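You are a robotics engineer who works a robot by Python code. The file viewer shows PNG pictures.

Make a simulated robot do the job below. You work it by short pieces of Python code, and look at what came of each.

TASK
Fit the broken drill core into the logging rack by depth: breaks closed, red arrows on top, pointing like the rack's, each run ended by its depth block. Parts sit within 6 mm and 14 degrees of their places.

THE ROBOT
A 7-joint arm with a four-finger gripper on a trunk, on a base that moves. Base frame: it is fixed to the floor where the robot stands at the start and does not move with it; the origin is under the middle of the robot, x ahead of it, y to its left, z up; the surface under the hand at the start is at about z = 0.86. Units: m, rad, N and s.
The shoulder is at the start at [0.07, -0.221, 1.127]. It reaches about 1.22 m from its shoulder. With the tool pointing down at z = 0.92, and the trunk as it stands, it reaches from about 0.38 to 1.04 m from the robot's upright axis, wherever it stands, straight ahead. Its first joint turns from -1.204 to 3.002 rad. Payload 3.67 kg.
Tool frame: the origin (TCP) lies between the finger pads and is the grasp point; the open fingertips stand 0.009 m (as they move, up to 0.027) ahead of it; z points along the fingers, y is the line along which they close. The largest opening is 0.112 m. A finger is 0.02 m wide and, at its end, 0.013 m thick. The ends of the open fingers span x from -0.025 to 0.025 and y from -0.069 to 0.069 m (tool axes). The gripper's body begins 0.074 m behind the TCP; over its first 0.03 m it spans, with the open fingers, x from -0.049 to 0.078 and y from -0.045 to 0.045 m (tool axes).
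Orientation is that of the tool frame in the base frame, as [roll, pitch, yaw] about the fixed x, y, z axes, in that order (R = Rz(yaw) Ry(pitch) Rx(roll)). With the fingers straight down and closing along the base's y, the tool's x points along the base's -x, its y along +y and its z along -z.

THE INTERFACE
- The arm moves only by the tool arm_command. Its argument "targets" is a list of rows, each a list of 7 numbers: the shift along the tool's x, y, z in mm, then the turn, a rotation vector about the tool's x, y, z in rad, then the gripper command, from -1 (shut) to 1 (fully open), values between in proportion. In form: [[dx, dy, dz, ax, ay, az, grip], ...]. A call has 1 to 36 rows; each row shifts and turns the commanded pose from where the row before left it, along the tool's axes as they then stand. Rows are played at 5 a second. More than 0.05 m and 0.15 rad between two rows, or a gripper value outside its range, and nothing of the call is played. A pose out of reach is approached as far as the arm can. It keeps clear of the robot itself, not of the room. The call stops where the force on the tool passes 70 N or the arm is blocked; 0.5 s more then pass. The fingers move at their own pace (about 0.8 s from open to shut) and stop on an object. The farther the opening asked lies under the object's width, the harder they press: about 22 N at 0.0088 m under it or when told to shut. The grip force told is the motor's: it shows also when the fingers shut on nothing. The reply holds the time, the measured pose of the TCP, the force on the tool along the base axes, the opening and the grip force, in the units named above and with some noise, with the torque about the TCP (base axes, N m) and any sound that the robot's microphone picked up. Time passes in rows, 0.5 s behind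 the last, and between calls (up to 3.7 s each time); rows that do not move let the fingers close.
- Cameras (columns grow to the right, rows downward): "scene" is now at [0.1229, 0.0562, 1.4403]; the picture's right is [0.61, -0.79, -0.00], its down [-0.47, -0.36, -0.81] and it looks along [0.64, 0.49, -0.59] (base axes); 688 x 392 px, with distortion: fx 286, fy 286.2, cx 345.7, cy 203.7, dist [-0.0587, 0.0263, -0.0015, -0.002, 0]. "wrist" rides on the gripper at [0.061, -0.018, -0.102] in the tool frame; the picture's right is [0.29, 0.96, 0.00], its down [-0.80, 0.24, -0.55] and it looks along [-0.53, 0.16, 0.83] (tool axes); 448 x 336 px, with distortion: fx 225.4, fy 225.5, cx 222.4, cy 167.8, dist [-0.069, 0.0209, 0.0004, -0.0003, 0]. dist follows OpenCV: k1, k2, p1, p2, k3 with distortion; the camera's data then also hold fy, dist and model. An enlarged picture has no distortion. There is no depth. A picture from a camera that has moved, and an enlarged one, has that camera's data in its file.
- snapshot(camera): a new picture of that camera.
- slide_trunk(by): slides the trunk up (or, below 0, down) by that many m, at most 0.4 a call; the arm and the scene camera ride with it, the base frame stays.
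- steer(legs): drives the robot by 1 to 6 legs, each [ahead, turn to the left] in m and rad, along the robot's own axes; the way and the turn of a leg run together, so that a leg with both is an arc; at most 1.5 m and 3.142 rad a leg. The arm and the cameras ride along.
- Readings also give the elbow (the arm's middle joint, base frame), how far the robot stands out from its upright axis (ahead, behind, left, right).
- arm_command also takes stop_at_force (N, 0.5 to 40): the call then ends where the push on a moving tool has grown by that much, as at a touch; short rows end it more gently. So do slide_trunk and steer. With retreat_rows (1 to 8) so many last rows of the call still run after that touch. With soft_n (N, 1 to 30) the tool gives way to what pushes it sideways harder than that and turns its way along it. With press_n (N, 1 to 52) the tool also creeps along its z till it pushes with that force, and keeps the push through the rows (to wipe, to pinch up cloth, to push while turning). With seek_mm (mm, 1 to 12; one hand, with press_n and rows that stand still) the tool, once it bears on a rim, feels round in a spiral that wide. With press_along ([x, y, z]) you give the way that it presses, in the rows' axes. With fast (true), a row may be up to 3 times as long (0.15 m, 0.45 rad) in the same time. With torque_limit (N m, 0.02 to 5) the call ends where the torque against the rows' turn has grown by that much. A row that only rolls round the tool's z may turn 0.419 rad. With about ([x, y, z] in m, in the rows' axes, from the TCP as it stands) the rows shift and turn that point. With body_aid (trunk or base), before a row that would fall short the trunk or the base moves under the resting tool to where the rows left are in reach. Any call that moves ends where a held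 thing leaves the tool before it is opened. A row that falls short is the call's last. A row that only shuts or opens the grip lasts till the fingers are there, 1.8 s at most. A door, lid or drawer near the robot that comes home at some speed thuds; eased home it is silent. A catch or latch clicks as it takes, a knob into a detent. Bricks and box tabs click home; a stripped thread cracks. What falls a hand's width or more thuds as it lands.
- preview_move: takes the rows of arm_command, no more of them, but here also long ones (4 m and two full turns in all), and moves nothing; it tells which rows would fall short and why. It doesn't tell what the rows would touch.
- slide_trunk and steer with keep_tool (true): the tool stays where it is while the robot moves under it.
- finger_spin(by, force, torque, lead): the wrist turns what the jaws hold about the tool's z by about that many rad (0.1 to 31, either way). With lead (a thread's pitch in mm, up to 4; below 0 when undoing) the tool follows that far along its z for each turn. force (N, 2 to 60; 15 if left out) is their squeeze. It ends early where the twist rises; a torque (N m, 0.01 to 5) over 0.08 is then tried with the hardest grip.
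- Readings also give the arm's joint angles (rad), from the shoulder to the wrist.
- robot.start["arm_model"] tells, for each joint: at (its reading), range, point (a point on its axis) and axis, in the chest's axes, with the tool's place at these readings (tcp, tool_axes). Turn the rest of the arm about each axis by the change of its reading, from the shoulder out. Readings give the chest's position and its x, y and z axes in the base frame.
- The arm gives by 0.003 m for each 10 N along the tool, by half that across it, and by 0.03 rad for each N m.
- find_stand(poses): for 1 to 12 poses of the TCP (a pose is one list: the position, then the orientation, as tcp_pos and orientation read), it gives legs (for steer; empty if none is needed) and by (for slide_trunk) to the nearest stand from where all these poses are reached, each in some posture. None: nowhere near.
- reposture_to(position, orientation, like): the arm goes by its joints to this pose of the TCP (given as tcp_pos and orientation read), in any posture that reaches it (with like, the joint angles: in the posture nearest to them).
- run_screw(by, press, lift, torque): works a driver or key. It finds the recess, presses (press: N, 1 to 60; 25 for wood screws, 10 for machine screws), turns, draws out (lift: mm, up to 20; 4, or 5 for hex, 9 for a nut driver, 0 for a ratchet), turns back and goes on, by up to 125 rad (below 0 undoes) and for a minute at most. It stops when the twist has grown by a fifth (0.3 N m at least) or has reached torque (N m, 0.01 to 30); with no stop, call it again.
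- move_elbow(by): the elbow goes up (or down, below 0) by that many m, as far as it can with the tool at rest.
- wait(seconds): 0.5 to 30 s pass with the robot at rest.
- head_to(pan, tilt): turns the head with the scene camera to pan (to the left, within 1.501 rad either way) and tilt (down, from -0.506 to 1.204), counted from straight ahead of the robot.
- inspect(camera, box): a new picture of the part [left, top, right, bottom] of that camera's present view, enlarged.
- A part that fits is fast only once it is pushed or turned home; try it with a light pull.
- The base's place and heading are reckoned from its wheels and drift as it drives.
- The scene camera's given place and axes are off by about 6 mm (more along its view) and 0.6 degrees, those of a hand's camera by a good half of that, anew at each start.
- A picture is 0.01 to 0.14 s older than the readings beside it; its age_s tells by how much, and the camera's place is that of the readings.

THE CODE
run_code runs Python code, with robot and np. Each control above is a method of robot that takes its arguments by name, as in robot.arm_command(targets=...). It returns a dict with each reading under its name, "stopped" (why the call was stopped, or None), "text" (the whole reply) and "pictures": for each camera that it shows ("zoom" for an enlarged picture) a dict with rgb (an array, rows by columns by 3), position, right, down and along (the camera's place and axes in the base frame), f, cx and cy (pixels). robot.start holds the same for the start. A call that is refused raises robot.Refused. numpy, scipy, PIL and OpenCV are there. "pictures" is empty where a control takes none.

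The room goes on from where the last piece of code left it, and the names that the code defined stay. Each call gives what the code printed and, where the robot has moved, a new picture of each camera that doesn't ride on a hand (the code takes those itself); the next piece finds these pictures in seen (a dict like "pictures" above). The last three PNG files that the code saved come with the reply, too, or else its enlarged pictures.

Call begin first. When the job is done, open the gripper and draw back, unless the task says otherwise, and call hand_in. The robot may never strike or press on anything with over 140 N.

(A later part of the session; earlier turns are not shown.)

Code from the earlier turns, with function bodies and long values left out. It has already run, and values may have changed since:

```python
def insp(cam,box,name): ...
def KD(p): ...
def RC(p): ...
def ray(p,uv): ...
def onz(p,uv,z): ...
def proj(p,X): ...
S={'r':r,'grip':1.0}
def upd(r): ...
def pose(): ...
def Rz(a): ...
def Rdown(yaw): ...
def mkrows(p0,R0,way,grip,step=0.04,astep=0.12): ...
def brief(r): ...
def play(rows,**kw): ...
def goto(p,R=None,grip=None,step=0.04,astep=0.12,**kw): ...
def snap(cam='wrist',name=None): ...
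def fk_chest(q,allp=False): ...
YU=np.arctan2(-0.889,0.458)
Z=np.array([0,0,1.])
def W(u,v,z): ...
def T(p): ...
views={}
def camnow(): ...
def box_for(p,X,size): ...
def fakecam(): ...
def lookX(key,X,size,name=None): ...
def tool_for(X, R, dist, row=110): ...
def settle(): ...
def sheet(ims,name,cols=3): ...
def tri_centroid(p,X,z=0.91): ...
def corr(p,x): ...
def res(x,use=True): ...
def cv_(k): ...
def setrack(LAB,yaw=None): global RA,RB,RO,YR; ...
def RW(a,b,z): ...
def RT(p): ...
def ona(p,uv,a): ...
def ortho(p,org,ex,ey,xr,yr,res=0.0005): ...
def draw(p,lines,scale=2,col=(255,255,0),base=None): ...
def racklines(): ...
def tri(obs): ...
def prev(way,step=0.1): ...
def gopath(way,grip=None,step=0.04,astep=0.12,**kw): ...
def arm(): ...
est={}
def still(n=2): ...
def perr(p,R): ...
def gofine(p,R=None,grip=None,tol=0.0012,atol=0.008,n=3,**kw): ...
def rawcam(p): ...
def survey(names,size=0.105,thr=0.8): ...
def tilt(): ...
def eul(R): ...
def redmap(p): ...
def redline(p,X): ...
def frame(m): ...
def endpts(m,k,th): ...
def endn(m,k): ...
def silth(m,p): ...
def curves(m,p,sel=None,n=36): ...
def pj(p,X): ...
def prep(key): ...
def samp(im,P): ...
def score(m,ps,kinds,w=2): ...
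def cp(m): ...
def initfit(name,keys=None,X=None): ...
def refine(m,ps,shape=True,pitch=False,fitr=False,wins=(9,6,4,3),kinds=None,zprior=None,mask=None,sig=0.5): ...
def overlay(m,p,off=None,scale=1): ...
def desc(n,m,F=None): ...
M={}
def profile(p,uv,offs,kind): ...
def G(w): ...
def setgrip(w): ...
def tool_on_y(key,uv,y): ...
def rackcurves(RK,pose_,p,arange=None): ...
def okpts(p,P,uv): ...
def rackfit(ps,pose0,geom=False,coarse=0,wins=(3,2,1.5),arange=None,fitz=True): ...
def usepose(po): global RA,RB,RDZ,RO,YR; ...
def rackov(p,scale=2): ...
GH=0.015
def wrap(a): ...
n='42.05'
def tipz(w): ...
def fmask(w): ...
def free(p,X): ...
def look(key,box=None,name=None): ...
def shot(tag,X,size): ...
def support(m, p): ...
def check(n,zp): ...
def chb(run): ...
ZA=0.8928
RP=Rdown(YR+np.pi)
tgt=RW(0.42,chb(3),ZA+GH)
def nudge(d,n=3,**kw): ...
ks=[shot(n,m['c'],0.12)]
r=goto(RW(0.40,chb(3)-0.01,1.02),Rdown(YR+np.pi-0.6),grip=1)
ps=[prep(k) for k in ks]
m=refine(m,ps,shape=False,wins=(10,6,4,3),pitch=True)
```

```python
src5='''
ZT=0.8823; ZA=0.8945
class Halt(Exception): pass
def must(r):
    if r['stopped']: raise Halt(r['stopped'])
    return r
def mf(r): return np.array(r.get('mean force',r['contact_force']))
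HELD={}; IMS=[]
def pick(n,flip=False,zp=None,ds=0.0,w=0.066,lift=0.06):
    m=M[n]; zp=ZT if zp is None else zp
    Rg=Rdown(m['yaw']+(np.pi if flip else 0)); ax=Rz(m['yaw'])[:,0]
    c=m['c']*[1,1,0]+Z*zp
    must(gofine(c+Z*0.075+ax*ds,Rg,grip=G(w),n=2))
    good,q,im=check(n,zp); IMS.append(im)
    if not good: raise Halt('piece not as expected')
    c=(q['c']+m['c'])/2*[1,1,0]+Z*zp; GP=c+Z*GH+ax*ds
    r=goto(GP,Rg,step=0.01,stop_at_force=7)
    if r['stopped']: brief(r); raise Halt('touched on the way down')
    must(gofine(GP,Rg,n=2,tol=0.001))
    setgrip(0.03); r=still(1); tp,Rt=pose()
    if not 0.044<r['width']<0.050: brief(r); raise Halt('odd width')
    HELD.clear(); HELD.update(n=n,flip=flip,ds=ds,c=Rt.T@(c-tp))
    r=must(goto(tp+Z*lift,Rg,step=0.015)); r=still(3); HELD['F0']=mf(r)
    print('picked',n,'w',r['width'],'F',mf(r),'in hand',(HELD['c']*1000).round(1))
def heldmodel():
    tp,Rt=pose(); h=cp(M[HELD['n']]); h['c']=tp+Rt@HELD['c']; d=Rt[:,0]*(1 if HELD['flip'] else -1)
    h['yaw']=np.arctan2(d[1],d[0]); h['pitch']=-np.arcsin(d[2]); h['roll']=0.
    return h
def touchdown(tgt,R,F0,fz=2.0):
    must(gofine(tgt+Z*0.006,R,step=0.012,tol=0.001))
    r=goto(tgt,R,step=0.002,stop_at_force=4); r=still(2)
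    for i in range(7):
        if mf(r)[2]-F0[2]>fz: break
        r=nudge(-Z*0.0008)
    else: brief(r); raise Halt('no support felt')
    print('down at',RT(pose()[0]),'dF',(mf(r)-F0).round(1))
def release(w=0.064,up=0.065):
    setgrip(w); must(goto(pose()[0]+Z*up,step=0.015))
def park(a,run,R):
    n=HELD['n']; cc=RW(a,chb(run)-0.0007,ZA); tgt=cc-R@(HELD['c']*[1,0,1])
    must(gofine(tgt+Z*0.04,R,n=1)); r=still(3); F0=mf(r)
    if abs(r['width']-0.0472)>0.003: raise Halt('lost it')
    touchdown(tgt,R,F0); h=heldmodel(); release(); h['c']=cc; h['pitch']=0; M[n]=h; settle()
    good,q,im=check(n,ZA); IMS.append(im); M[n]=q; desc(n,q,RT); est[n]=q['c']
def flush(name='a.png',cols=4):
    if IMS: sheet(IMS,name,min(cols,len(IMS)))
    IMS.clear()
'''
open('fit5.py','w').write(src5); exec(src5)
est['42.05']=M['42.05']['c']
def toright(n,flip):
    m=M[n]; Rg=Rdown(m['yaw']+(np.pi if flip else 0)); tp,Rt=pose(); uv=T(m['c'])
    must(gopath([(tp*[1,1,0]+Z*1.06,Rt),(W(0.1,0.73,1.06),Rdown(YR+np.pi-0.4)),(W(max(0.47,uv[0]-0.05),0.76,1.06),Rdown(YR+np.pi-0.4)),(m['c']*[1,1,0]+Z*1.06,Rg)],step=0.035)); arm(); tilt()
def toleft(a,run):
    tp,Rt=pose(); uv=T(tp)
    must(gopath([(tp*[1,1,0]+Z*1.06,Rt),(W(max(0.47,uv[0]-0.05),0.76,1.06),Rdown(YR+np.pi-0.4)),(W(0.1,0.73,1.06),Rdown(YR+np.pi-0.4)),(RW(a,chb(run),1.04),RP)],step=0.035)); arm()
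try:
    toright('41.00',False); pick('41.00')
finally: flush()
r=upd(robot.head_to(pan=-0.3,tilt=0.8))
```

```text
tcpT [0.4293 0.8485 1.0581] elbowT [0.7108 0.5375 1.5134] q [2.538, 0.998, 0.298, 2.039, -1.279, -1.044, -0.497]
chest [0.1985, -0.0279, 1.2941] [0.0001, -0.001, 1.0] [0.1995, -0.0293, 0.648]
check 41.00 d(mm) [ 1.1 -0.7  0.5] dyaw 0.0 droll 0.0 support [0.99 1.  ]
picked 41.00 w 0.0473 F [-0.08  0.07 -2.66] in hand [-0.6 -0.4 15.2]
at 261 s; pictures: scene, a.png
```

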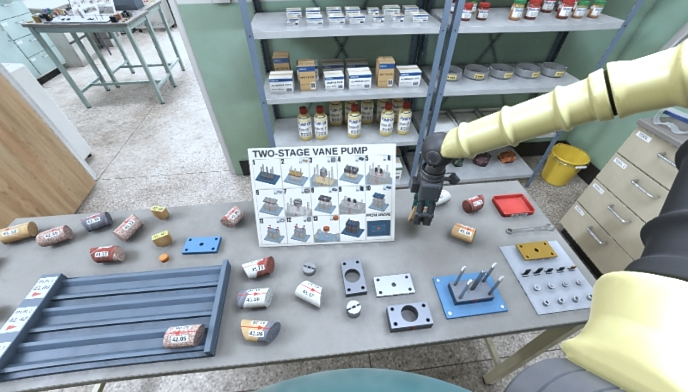

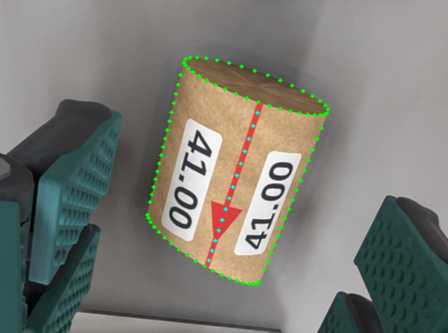

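```python
try:
    toleft(0.335,1); park(0.335,1,RP)
    toright('41.06',True); pick('41.06',True)
finally: flush()
```

```text
tcpT [-0.302   0.7575  1.0437] elbowT [0.1292 0.717  1.4857] q [1.99, -0.159, 1.03, 1.478, -1.035, -1.058, 0.003]
down at [0.3351 0.1006 0.9095] dF [1.4 2.3 3.1]
check 41.00 d(mm) [-0.7 -0.6 -0.3] dyaw 0.5 droll 0.1 support [1. 1.]
41.00 c [0.3357 0.1007 0.8942] yaw(rack) -179.7 roll 0.1 pitch 0.0 r 23.7 L 59.2 e [ 0.   -0.    0.29 -0.19] rms 0.09
tcpT [0.5687 0.806  1.0599] elbowT [0.705  0.4605 1.592 ] q [2.869, 0.894, -0.248, 2.04, -1.098, -0.833, -0.501]
chest [0.2005, -0.0271, 1.2927] [0.0006, -0.0002, 1.0] [0.1995, -0.0293, 0.648]
check 41.06 d(mm) [ 0.2 -0.2 -0.2] dyaw 0.1 droll -0.1 support [0.99 1.  ]
picked 41.06 w 0.0471 F [-0.19  0.08 -2.79] in hand [ 1.  -1.5 15.6]
at 300 s; pictures: scene, a.png
```

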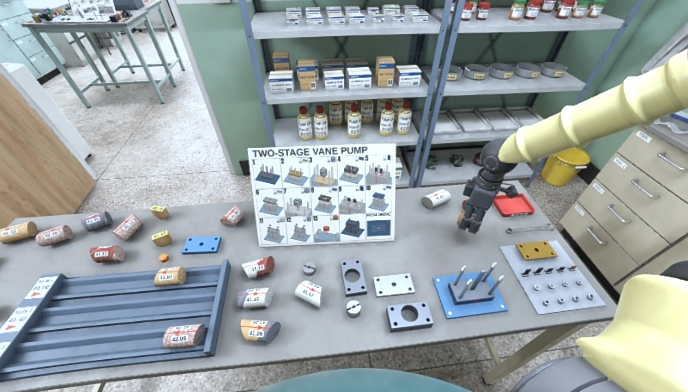

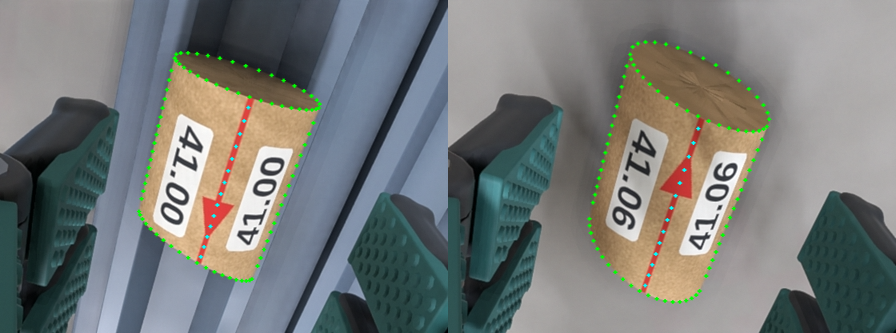

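```python
try:
    toleft(0.42,1); park(0.42,1,RP)
    toright('41.63',False); pick('41.63')
    toleft(0.41,2); park(0.41,2,RP)
finally: flush()
```

```text
tcpT [-0.2197  0.7607  1.0398] elbowT [0.1593 0.69   1.5542] q [2.15, -0.119, 0.853, 1.663, -0.878, -0.866, -0.075]
down at [0.418  0.0981 0.9113] dF [2.4 1.3 3.1]
check 41.06 d(mm) [-0.3 -0.4  0.3] dyaw -0.1 droll -0.7 support [1. 1.]
41.06 c [0.4197 0.0998 0.8948] yaw(rack) -0.0 roll -0.7 pitch 0.0 r 23.7 L 59.5 e [ 0.28 -0.22  0.12 -0.17] rms 0.06
tcpT [0.5303 0.9592 1.0638] elbowT [0.6863 0.5699 1.5199] q [2.457, 0.925, 0.239, 1.691, -1.075, -1.023, -1.466]
chest [0.1986, -0.0265, 1.2939] [0.0, -0.0004, 1.0] [0.1995, -0.0293, 0.648]
check 41.63 d(mm) [-0.4  1.7  0.2] dyaw -0.1 droll 0.2 support [0.97 1.  ]
picked 41.63 w 0.0475 F [ 0.15  0.16 -3.8 ] in hand [ 0.4  0.7 15.1]
tcpT [-0.2303  0.6728  1.0362] elbowT [0.1268 0.6623 1.5776] q [2.213, -0.183, 0.894, 1.789, -0.89, -0.799, 0.077]
down at [0.408  0.0161 0.9096] dF [-0.2 -0.4  3.7]
check 41.63 d(mm) [-0.4  0.2 -0.1] dyaw 0.1 droll 0.5 support [0.99 1.  ]
41.63 c [0.4104 0.0157 0.8944] yaw(rack) -179.9 roll 0.5 pitch 0.0 r 23.8 L 79.3 e [-0.42 -0.02 -0.26 -0.06] rms 0.10
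at 358 s; pictures: scene, a.png
```

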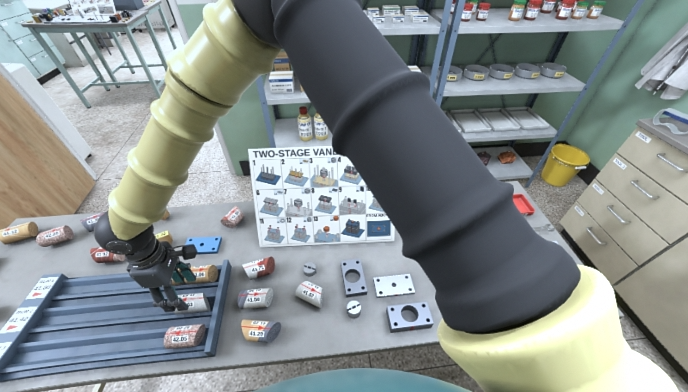

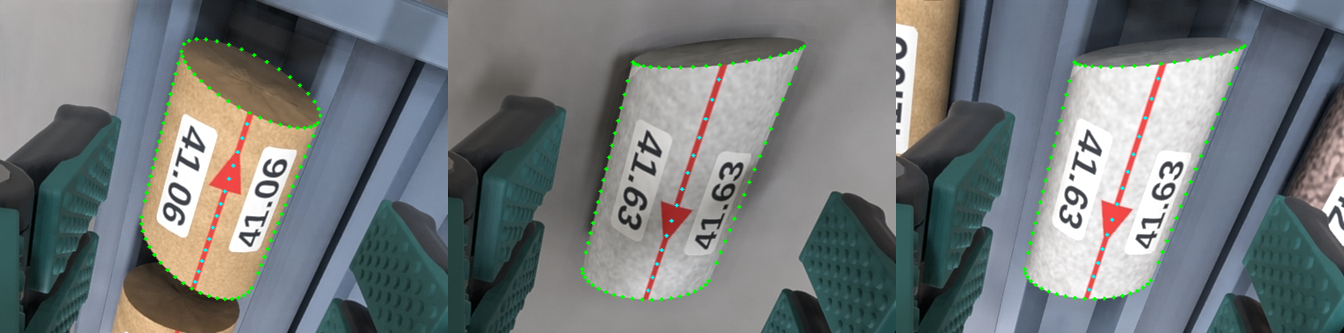

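```python
try:
    toright('41.78',False); pick('41.78'); tilt()
    toleft(0.335,3); park(0.335,3,RP)
    must(goto(RW(0.42,0,1.15),Rdown(YR+np.pi-0.5))); arm()
finally: flush()
r=upd(robot.head_to(pan=0.0,tilt=0.7))
```

```text
tcpT [0.652  0.9228 1.0616] elbowT [0.7051 0.5197 1.5448] q [2.644, 0.935, -0.084, 1.665, -0.958, -0.944, -1.641]
chest [0.2003, -0.027, 1.2942] [0.0013, -0.0008, 1.0] [0.1996, -0.0293, 0.648]
check 41.78 d(mm) [ 0.4  2.  -0.7] dyaw -0.1 droll -0.2 support [0.99 1.  ]
picked 41.78 w 0.0471 F [-0.31  0.09 -3.82] in hand [ 0.7  0.7 15.5]
chest [0.2007, -0.0271, 1.2935] [0.0011, -0.0006, 1.0] [0.1995, -0.0293, 0.648]
tcpT [-0.306   0.5818  1.038 ] elbowT [0.0604 0.6319 1.563 ] q [2.204, -0.321, 1.014, 1.742, -0.92, -0.838, 0.241]
down at [ 0.3338 -0.068   0.9116] dF [1.7 2.6 3.2]
check 41.78 d(mm) [-0.5 -0.5 -0.8] dyaw -0.1 droll 0.6 support [0.97 1.  ]
41.78 c [ 0.3355 -0.0678  0.8937] yaw(rack) 179.8 roll 0.6 pitch 0.0 r 23.8 L 59.0 e [ 0.43 -0.25 -0.    0.01] rms 0.12
tcpT [-0.2222  0.6567  1.153 ] elbowT [0.2189 0.705  1.566 ] q [2.147, 0.012, 1.187, 1.827, -1.044, -1.117, 0.702]
at 399 s; pictures: scene, a.png
```

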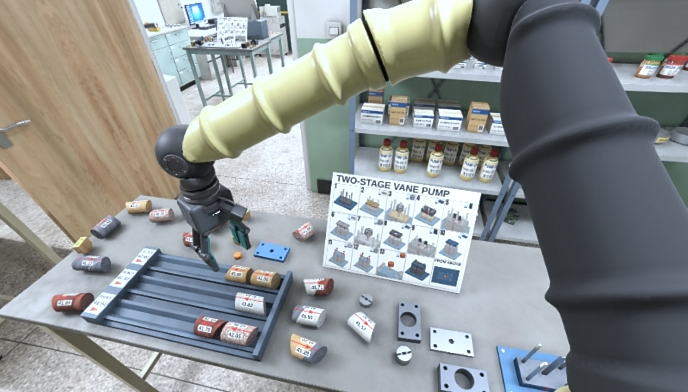

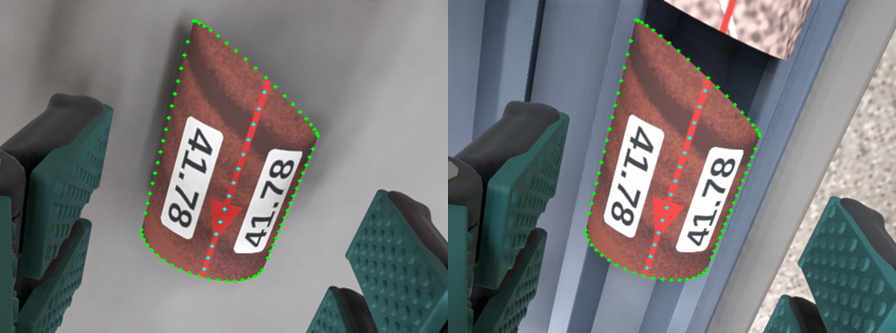

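```python
x,y,h=S['r']['robot x, y, heading']; tg=W(-0.66,0.13,0); d=tg[:2]-[x,y]; hd=np.arctan2(d[1],d[0]); print(hd,np.linalg.norm(d))
r=upd(robot.steer(legs=[[0,float(hd-h)],[float(np.linalg.norm(d)),0],[0,float(0.33-hd)]])); brief(r); arm(); tilt(); print(T([*r['robot x, y, heading'][:2],0]))
```

```text
2.090245962683838 0.778203387953516
t 411.6 p [0.2375, 1.061, 1.1509] o [-3.14, 0.001, -1.926] F [0.3, 0.1, 0.4] w 0.064 gf 0.0 stop None
tcpT [-0.8344  0.697   1.1509] elbowT [-0.4058  0.6092  1.5675] q [2.154, 0.007, 1.18, 1.827, -1.045, -1.112, 0.703]
chest [-0.191, 0.6464, 1.2934] [0.0002, 0.0001, 1.0] [-0.192, 0.6456, 0.34]
[-0.6618  0.125   0.    ]
at 412 s; pictures: scene
```

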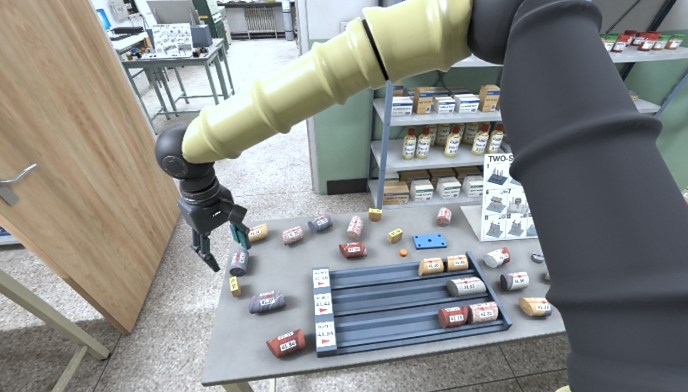

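```python
ps_=seen['scene']
print('door foot',T(onz(ps_,[(128,335),(60,275),(160,255)],0.0)))
for k,uv in {'41.84':(287,343),'41.27':(267,302),'41.42':(239,263),'41.12':(255,232),'42.20':(293,235),'41.35':(320,223),'42.12':(355,227),'41.92':(353,250),'41.99':(444,217),'41.71':(497,258),'41.50':(514,281),'41.20':(535,306),'b41.84':(235,287),'b42.26':(375,214),'b41.42':(395,236)}.items():
    est[k]=onz(ps_,uv,0.8823)[0]; print(k,T(est[k]))
est['41.57']=W(0.07,0.66,0.8823)
PV={}
GL=['41.84','41.27','41.42','41.12','42.20','41.35','42.12','41.92','b41.84','b42.26','b41.42','41.99','41.71','41.50','41.20','41.57']
r=goto(W(-0.82,0.66,1.09),Rdown(YU+np.pi/2),grip=1); settle(); arm(); tilt(); look('L1',None,'w.png'); print(survey(GL,0.125))
```

```text
door foot [[-1.7807  1.1499  0.    ]
 [-2.4287  1.6458  0.    ]
 [-1.8071  1.7459 -0.    ]]
41.84 [-0.7478  0.5927  0.8823]
41.27 [-0.8053  0.7151  0.8823]
41.42 [-0.9031  0.8646  0.8823]
41.12 [-0.867   0.9969  0.8823]
42.20 [-0.7345  0.9654  0.8823]
41.35 [-0.6381  1.0128  0.8823]
42.12 [-0.5161  0.976   0.8823]
41.92 [-0.5392  0.8715  0.8823]
41.99 [-0.1792  0.9831  0.8823]
41.71 [-0.0828  0.7731  0.8823]
41.50 [-0.0774  0.6834  0.8823]
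41.20 [-0.0653  0.5979  0.8823]
b41.84 [-0.902   0.7759  0.8823]
b42.26 [-0.4312  1.0339  0.8823]
b41.42 [-0.3862  0.9141  0.8823]
tcpT [-0.8207  0.6584  1.0906] elbowT [-0.443   0.5858  1.602 ] q [2.244, -0.068, 1.021, 1.939, -0.995, -0.881, 1.464]
chest [-0.1925, 0.646, 1.2958] [0.0003, -0.0001, 1.0] [-0.192, 0.6456, 0.342]
['41.27', '41.42', '41.12', 'b41.84']
at 414 s; pictures: scene, w.png
```

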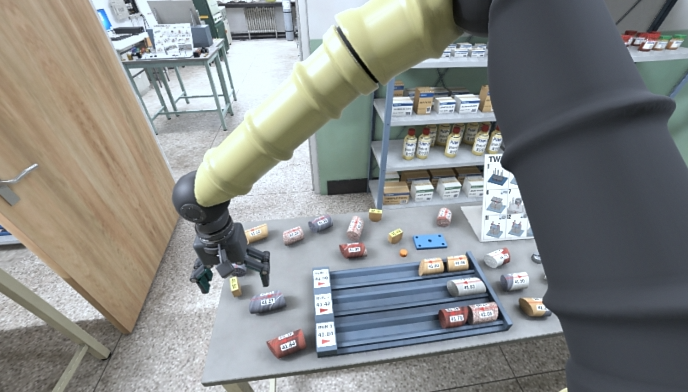

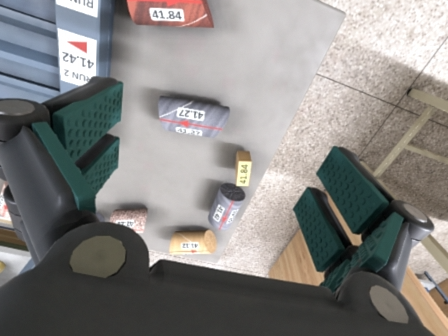

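```python
h=np.pi/2
poses=[(-0.76,0.58,1.08,h),(-0.70,0.64,1.08,h+0.9),(-0.80,0.76,1.08,h+0.9),(-0.86,0.84,1.08,h),(-0.76,0.92,1.08,h+0.6),(-0.70,0.93,1.08,h-0.3),(-0.58,0.93,1.08,h+0.3),(-0.50,0.88,1.08,h-0.3),(-0.40,0.93,1.08,h+0.6),(-0.42,0.92,1.08,h-0.8),(-0.22,0.90,1.09,h-0.2)]
for i,(u,v,z,yaw) in enumerate(poses):
    r=must(goto(W(u,v,z),Rdown(YU+yaw))); settle(); look(f'LL{i}'); print(T(pose()[0]),r['chest axes'][2],survey(GL,0.125))
print({k:len(v) for k,v in PV.items()})
sheet([views[f'LL{i}']['rgb'] for i in range(len(poses))],'a.png',4)
```

```text
[-0.7606  0.5803  1.077 ] [0.0007, 0.0005, 1.0] ['41.84', '41.27', '41.42', 'b41.84']
[-0.6991  0.6397  1.0821] [0.0003, -0.0001, 1.0] ['41.84', '41.27', '41.42', 'b41.84']
[-0.7999  0.7601  1.0795] [0.0001, -0.0007, 1.0] ['41.27', '41.42', 'b41.84']
[-0.8602  0.8411  1.0795] [0.0002, -0.0001, 1.0] ['41.42', '41.12', 'b41.84']
[-0.7595  0.9196  1.0813] [0.0002, -0.0002, 1.0] ['41.42', '41.12', '42.20', '41.35', 'b41.84']
[-0.7013  0.9301  1.0801] [0.0002, 0.0001, 1.0] ['41.12', '42.20', '41.35']
[-0.5775  0.9289  1.0789] [0.0002, 0.0001, 1.0] ['41.42', '42.20', '41.35', '42.12']
[-0.5014  0.8798  1.0803] [0.0003, 0.0, 1.0] ['42.20', '42.12', '41.92', 'b42.26']
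[-0.3984  0.9296  1.0802] [0.0, -0.0001, 1.0] ['41.35', '42.12', '41.92', 'b42.26', 'b41.42']
[-0.4219  0.92    1.0796] [0.0005, -0.0005, 1.0] ['41.35', '42.12', 'b42.26', 'b41.42']
[-0.2198  0.9003  1.0912] [0.0003, -0.0002, 1.0] ['42.12', 'b41.42', '41.99']
{'41.27': 4, '41.42': 7, '41.12': 4, 'b41.84': 6, '41.84': 2, '42.20': 4, '41.35': 5, '42.12': 5, '41.92': 2, 'b42.26': 3, 'b41.42': 3, '41.99': 1}
at 441 s; pictures: scene, a.png
```

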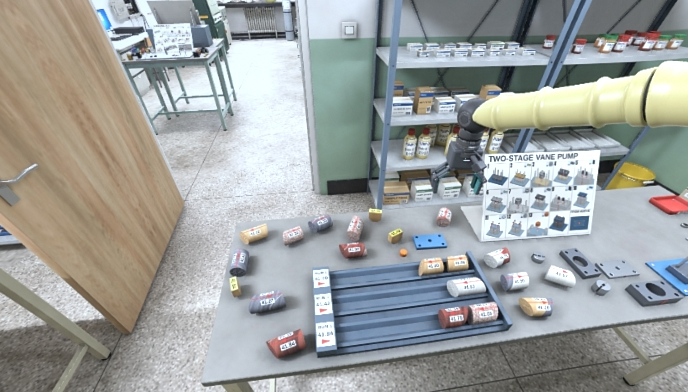

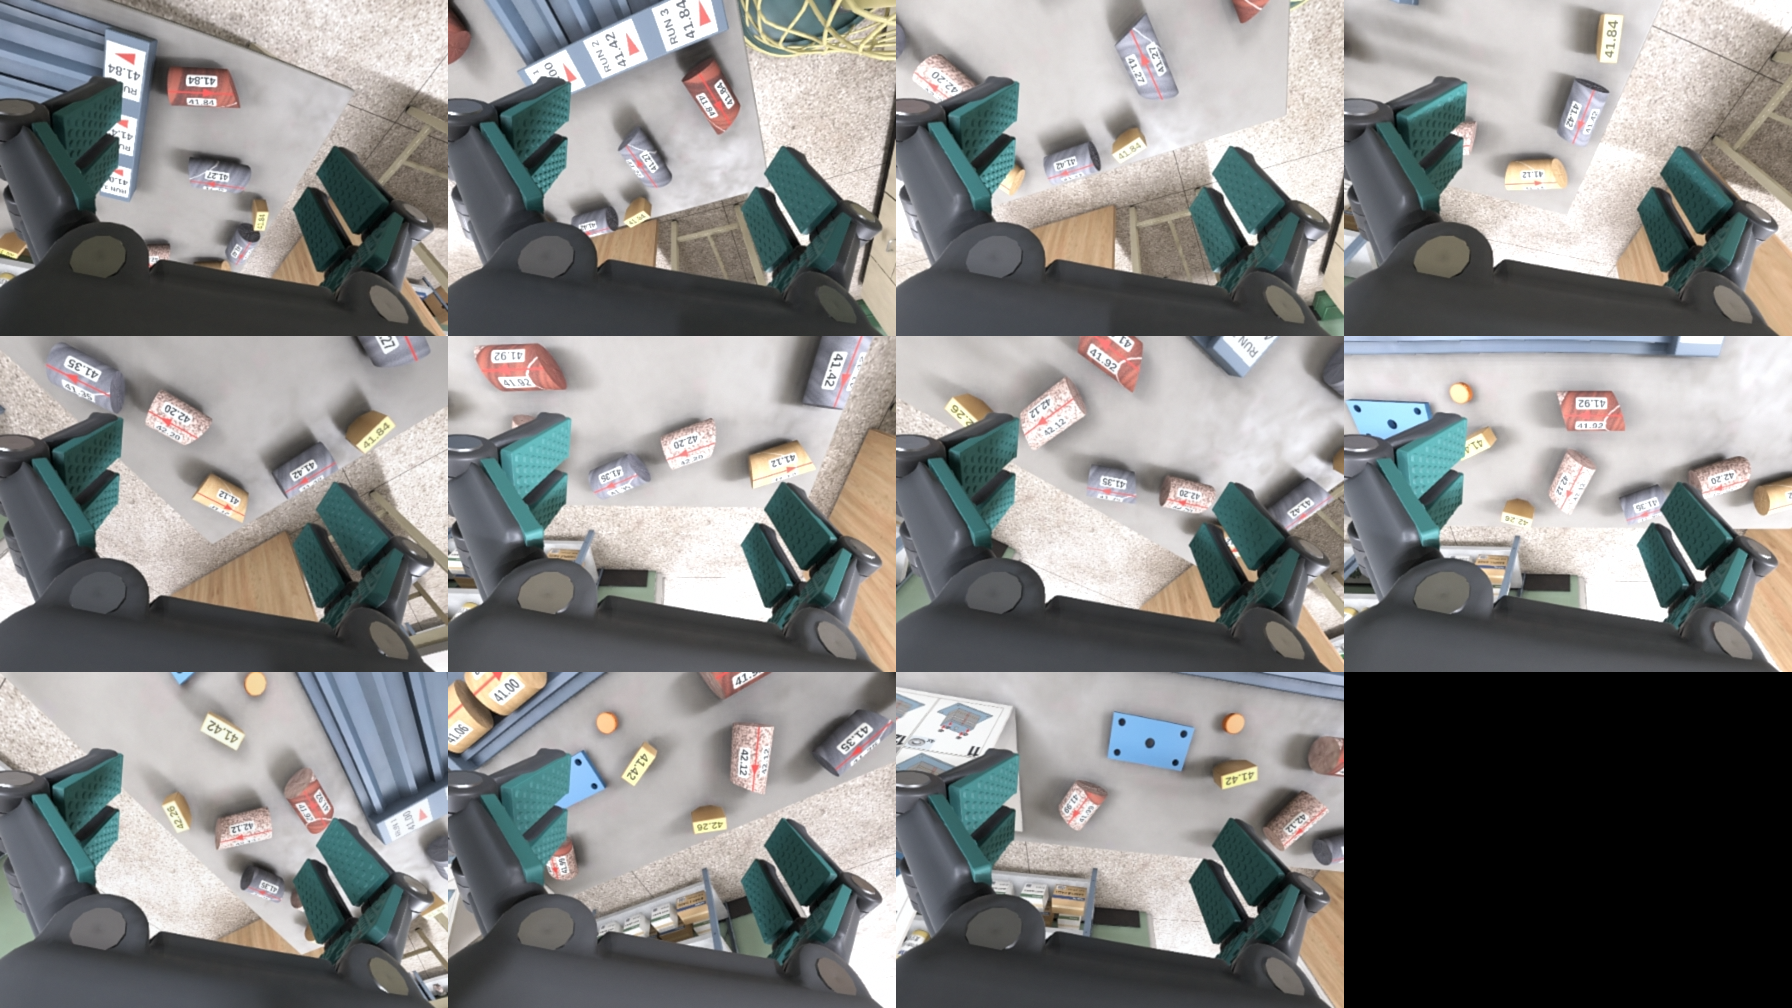

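```python
arm()
G1p=['41.00','41.06','41.63','41.78','42.05']
for n in G1p: est[n]=M[n]['c']
GA=GL+G1p
poses=[(-0.24,0.96,1.08,h-0.9),(-0.20,0.86,1.08,h+0.5),(-0.10,0.72,1.08,h),(0.02,0.66,1.08,h-0.3),(0.04,0.68,1.08,h+1.0),(-0.04,0.58,1.08,h+0.3),(-0.12,0.66,1.08,h+1.28),(-0.26,0.62,1.08,h-0.29),(-0.36,0.68,1.08,h+1.28),(-0.50,0.68,1.06,h+1.28),(-0.58,0.66,1.06,h+1.28),(-0.56,0.62,1.08,h-0.29),(-0.58,0.80,1.08,h),(-0.70,0.56,1.06,h-0.3)]
for i,(u,v,z,yaw) in enumerate(poses):
    r=must(goto(W(u,v,z),Rdown(YU+yaw))); settle(); look(f'LM{i}'); print(T(pose()[0]),r['chest axes'][2],survey([k for k in GA if len(PV.get(k,[]))<5],0.125))
    if 6<=i<=11: look(f'LM{i}z',[110,0,330,165])
arm()
print({k:len(v) for k,v in PV.items()})
sheet([views[f'LM{i}']['rgb'] for i in range(len(poses))],'a.png',4)
```

```text
tcpT [-0.2198  0.9003  1.0912] elbowT [-0.0728  0.4807  1.4982] q [2.154, 0.695, 0.679, 1.552, -1.075, -1.138, 0.607]
[-0.2394  0.9604  1.0788] [0.0006, -0.0007, 1.0] ['b42.26', '41.99']
[-0.2013  0.8599  1.0797] [0.0003, -0.0004, 1.0] ['b42.26', 'b41.42', '41.99', '41.00']
[-0.1002  0.72    1.0792] [0.0006, -0.0013, 1.0] ['41.99', '41.71', '41.50', '41.06', '41.63']
[0.0189 0.6594 1.0812] [0.0006, -0.0011, 1.0] ['41.71', '41.50', '41.57', '41.63']
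[0.0417 0.6795 1.0814] [0.0005, -0.001, 1.0] ['41.71', '41.50', '41.20', '41.57', '41.06', '41.63']
[-0.0399  0.5792  1.0773] [0.0007, -0.0002, 1.0] ['41.71', '41.50', '41.20', '41.00', '41.06']
[-0.12    0.6602  1.0811] [0.0003, -0.001, 1.0] ['41.71', '41.50', '41.00', '41.06', '41.63', '41.78', '42.05']
[-0.2604  0.6209  1.0792] [0.0003, -0.0006, 1.0] ['41.00', '41.06', '41.63', '41.78', '42.05']
[-0.359   0.6806  1.08  ] [0.0003, -0.0007, 1.0] ['41.78']
[-0.5001  0.679   1.0587] [0.0003, -0.0004, 1.0] ['41.84', '41.27']
[-0.5804  0.6621  1.0615] [0.0005, -0.0008, 1.0] ['41.84', '41.92']
[-0.5601  0.6184  1.0798] [0.0005, -0.0006, 1.0] ['41.84', '41.92']
[-0.5783  0.8025  1.0779] [0.0004, -0.0002, 1.0] ['41.92']
[-0.6994  0.5571  1.0613] [0.0005, -0.0002, 1.0] []
tcpT [-0.6994  0.5571  1.0613] elbowT [-0.3782  0.5472  1.643 ] q [2.349, 0.063, 0.909, 2.307, -1.173, -0.688, 1.946]
{'41.27': 5, '41.42': 7, '41.12': 4, 'b41.84': 6, '41.84': 5, '42.20': 4, '41.35': 5, '42.12': 5, '41.92': 5, 'b42.26': 5, 'b41.42': 4, '41.99': 4, '41.00': 4, '41.71': 5, '41.50': 5, '41.06': 5, '41.63': 5, '41.57': 2, '41.20': 2, '41.78': 3, '42.05': 2}
at 480 s; pictures: scene, a.png
```

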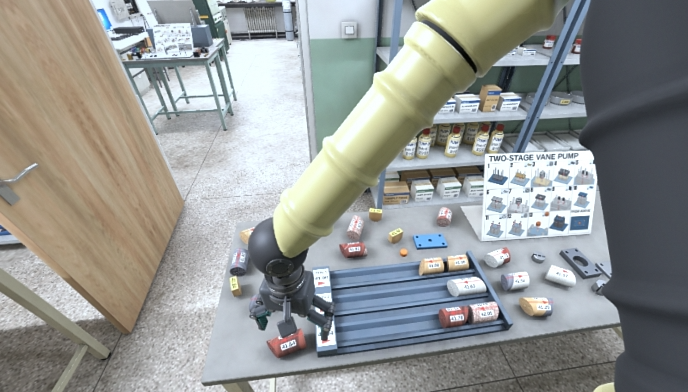

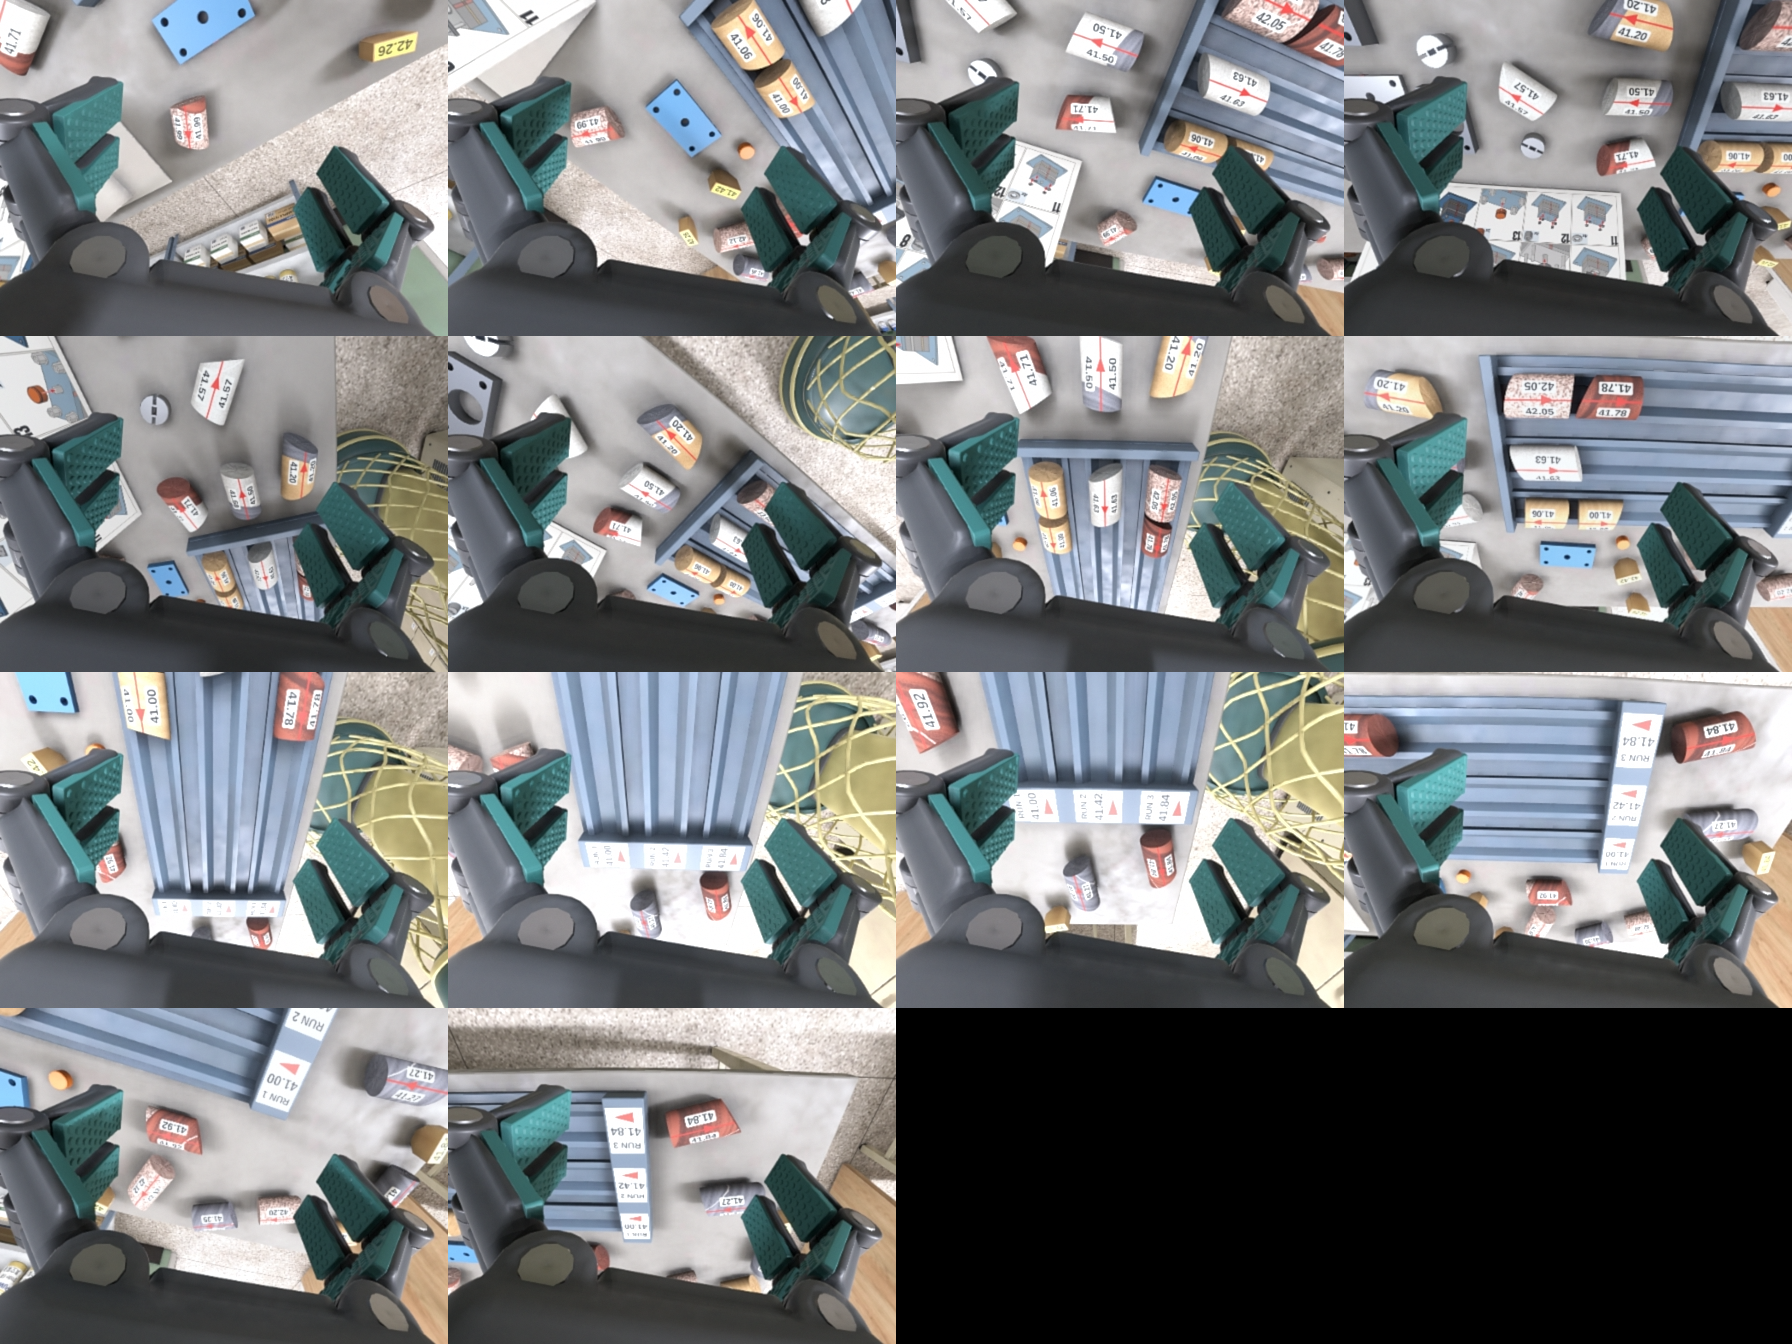

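```python
r=goto(W(-0.55,0.68,1.08),Rdown(YU+np.pi/2+0.6))
sheet([rackov(cv_(k),1) for k in ['LM7z','LM8z','LM9z','LM10z','LM11z','LM6z']],'b.png',3)
ims=[]
for n in ['41.12','41.20','41.27','41.35','41.42','41.50','41.57']:
    try:
        m,ps=initfit(n); m=refine(m,ps,zprior=ZT); desc(n,m); M[n]=m
        l=[overlay(m,p,o) for p,o in list(zip(ps,m['off']))]; ims+=[l[0],l[-1]]
    except Exception as e: print(n,'fail',e)
sheet(ims,'a.png',4)
```

```text
41.12 c [-0.8552  0.9941  0.8823] yaw(rack) -157.7 roll -0.2 pitch 0.0 r 23.8 L 79.8 e [ 0.13 -0.16 -0.42 -0.17] rms 0.16
41.20 c [-0.0547  0.5939  0.8813] yaw(rack) -9.1 roll 1.1 pitch 0.0 r 23.8 L 69.1 e [-0.41 -0.22  0.44 -0.19] rms 0.26
41.27 c [-0.7938  0.724   0.8818] yaw(rack) 8.7 roll 0.2 pitch 0.0 r 23.8 L 79.3 e [ 0.44 -0.2  -0.26  0.01] rms 0.20
41.35 c [-0.6257  1.015   0.8813] yaw(rack) 25.0 roll 0.3 pitch 0.0 r 23.8 L 69.5 e [-0.25 -0.01  0.    0.  ] rms 0.28
41.42 c [-0.8929  0.8762  0.8816] yaw(rack) 90.3 roll 0.5 pitch 0.0 r 23.8 L 79.8 e [ 0.01 -0.01  0.12 -0.17] rms 0.22
41.50 c [-0.073   0.6826  0.8803] yaw(rack) 0.3 roll 0.8 pitch 0.0 r 23.8 L 69.8 e [ 0.12 -0.18  0.28 -0.08] rms 0.21
41.57 c [0.0753 0.6801 0.8823] yaw(rack) -32.5 roll 0.5 pitch 0.0 r 23.8 L 59.0 e [ 0.28 -0.1  -0.42  0.  ] rms 0.10
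at 482 s; pictures: scene, b.png, a.png
```

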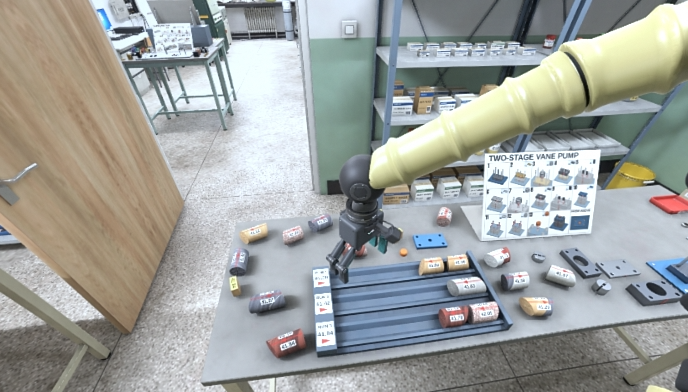

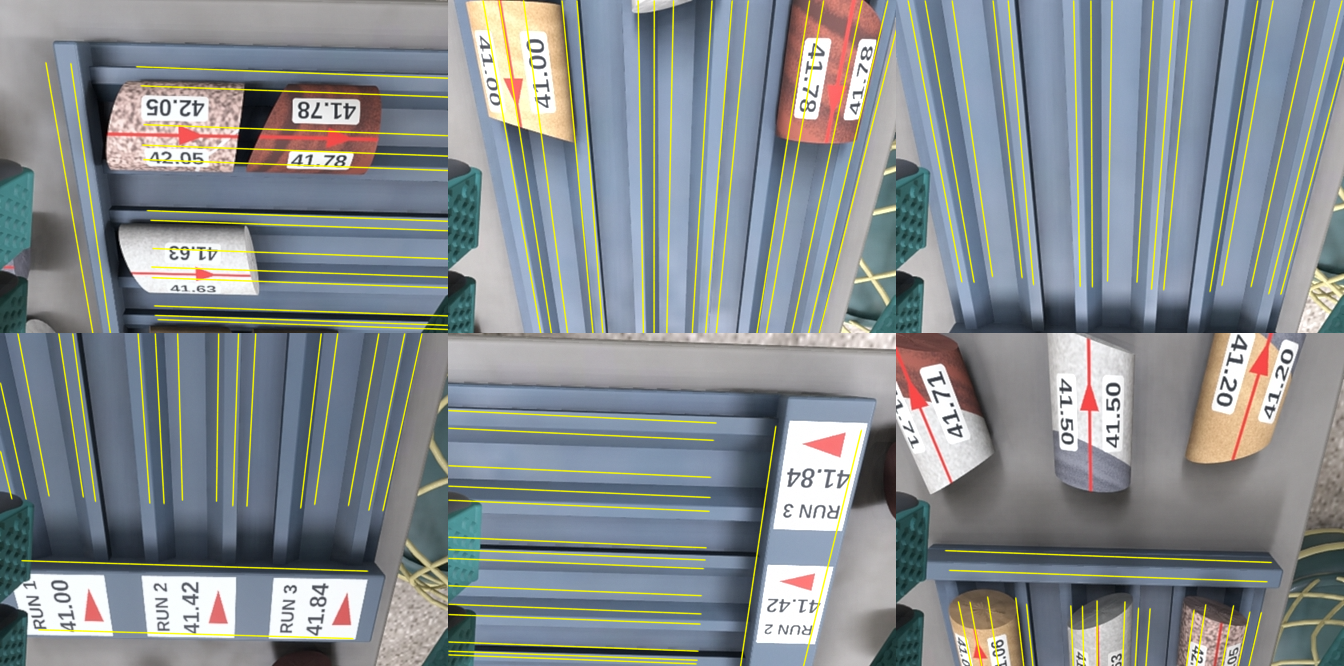

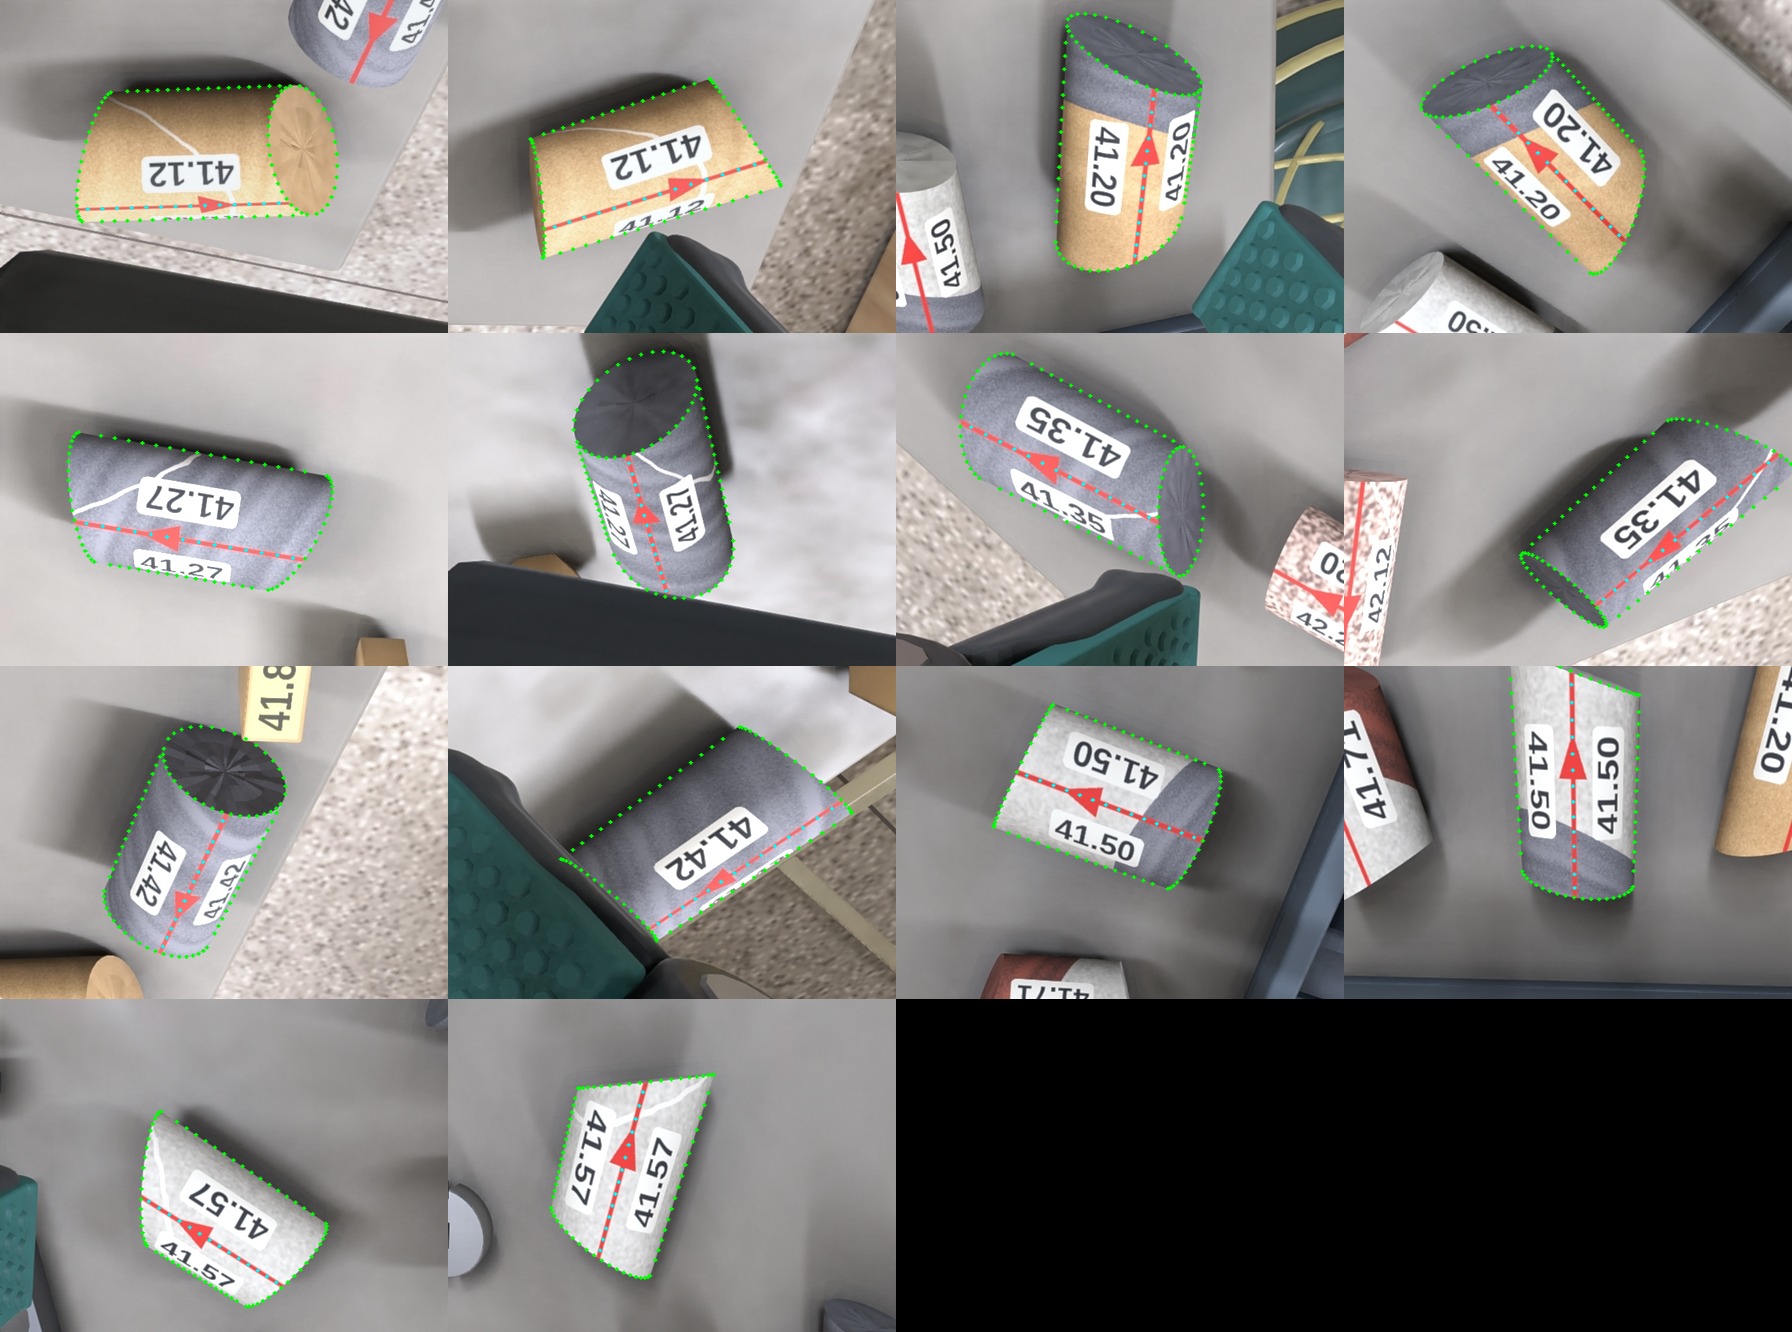

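```python
ims=[]
for n in ['41.71','41.84','41.92','41.99','42.12','42.20']:
    try:
        m,ps=initfit(n); m=refine(m,ps,zprior=ZT); desc(n,m); M[n]=m
        l=[overlay(m,p,o) for p,o in list(zip(ps,m['off']))]; ims+=[l[0],l[-1]]
    except Exception as e: print(n,'fail',e)
sheet(ims,'a.png',4)
for k in ['LM10z','LM11z']:
    p=cv_(k)
    for j in (1,0,-1):
        c=tri_centroid(p,RW(-0.003,j*0.0842-0.006,0.898),0.898)
        if c is not None: print(k,j,RT(onz(p,c,0.898)))
```

```text
41.71 c [-0.0729  0.7733  0.8812] yaw(rack) 14.6 roll 0.3 pitch 0.0 r 23.8 L 69.4 e [-0.25 -0.09  0.44 -0.23] rms 0.20
41.84 c [-0.7381  0.5966  0.8812] yaw(rack) -164.1 roll 0.3 pitch 0.0 r 23.8 L 79.3 e [ 0.   -0.01 -0.42 -0.05] rms 0.23
41.92 c [-0.5304  0.8742  0.8824] yaw(rack) 1.9 roll 0.3 pitch 0.0 r 23.8 L 69.2 e [-0.41 -0.08 -0.26 -0.08] rms 0.25
41.99 c [-0.1719  0.9797  0.8836] yaw(rack) 59.7 roll 0.3 pitch 0.0 r 23.8 L 58.8 e [-0.26 -0.08  0.28 -0.05] rms 0.18
42.12 c [-0.5065  0.9747  0.8819] yaw(rack) 68.1 roll 0.6 pitch 0.0 r 23.8 L 79.5 e [ 0.12 -0.02  0.44 -0.17] rms 0.16
42.20 c [-0.7249  0.9693  0.8817] yaw(rack) 22.1 roll 0.7 pitch 0.0 r 23.8 L 59.2 e [ 0.44 -0.19 -0.01  0.01] rms 0.13
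LM10z 1 [[-0.0053  0.0865  0.898 ]]
LM10z 0 [[-0.0041  0.003   0.898 ]]
LM10z -1 [[-0.0029 -0.0803  0.898 ]]
LM11z 0 [[-0.0057  0.0017  0.898 ]]
LM11z -1 [[-0.0045 -0.0819  0.898 ]]
at 482 s; pictures: a.png
```

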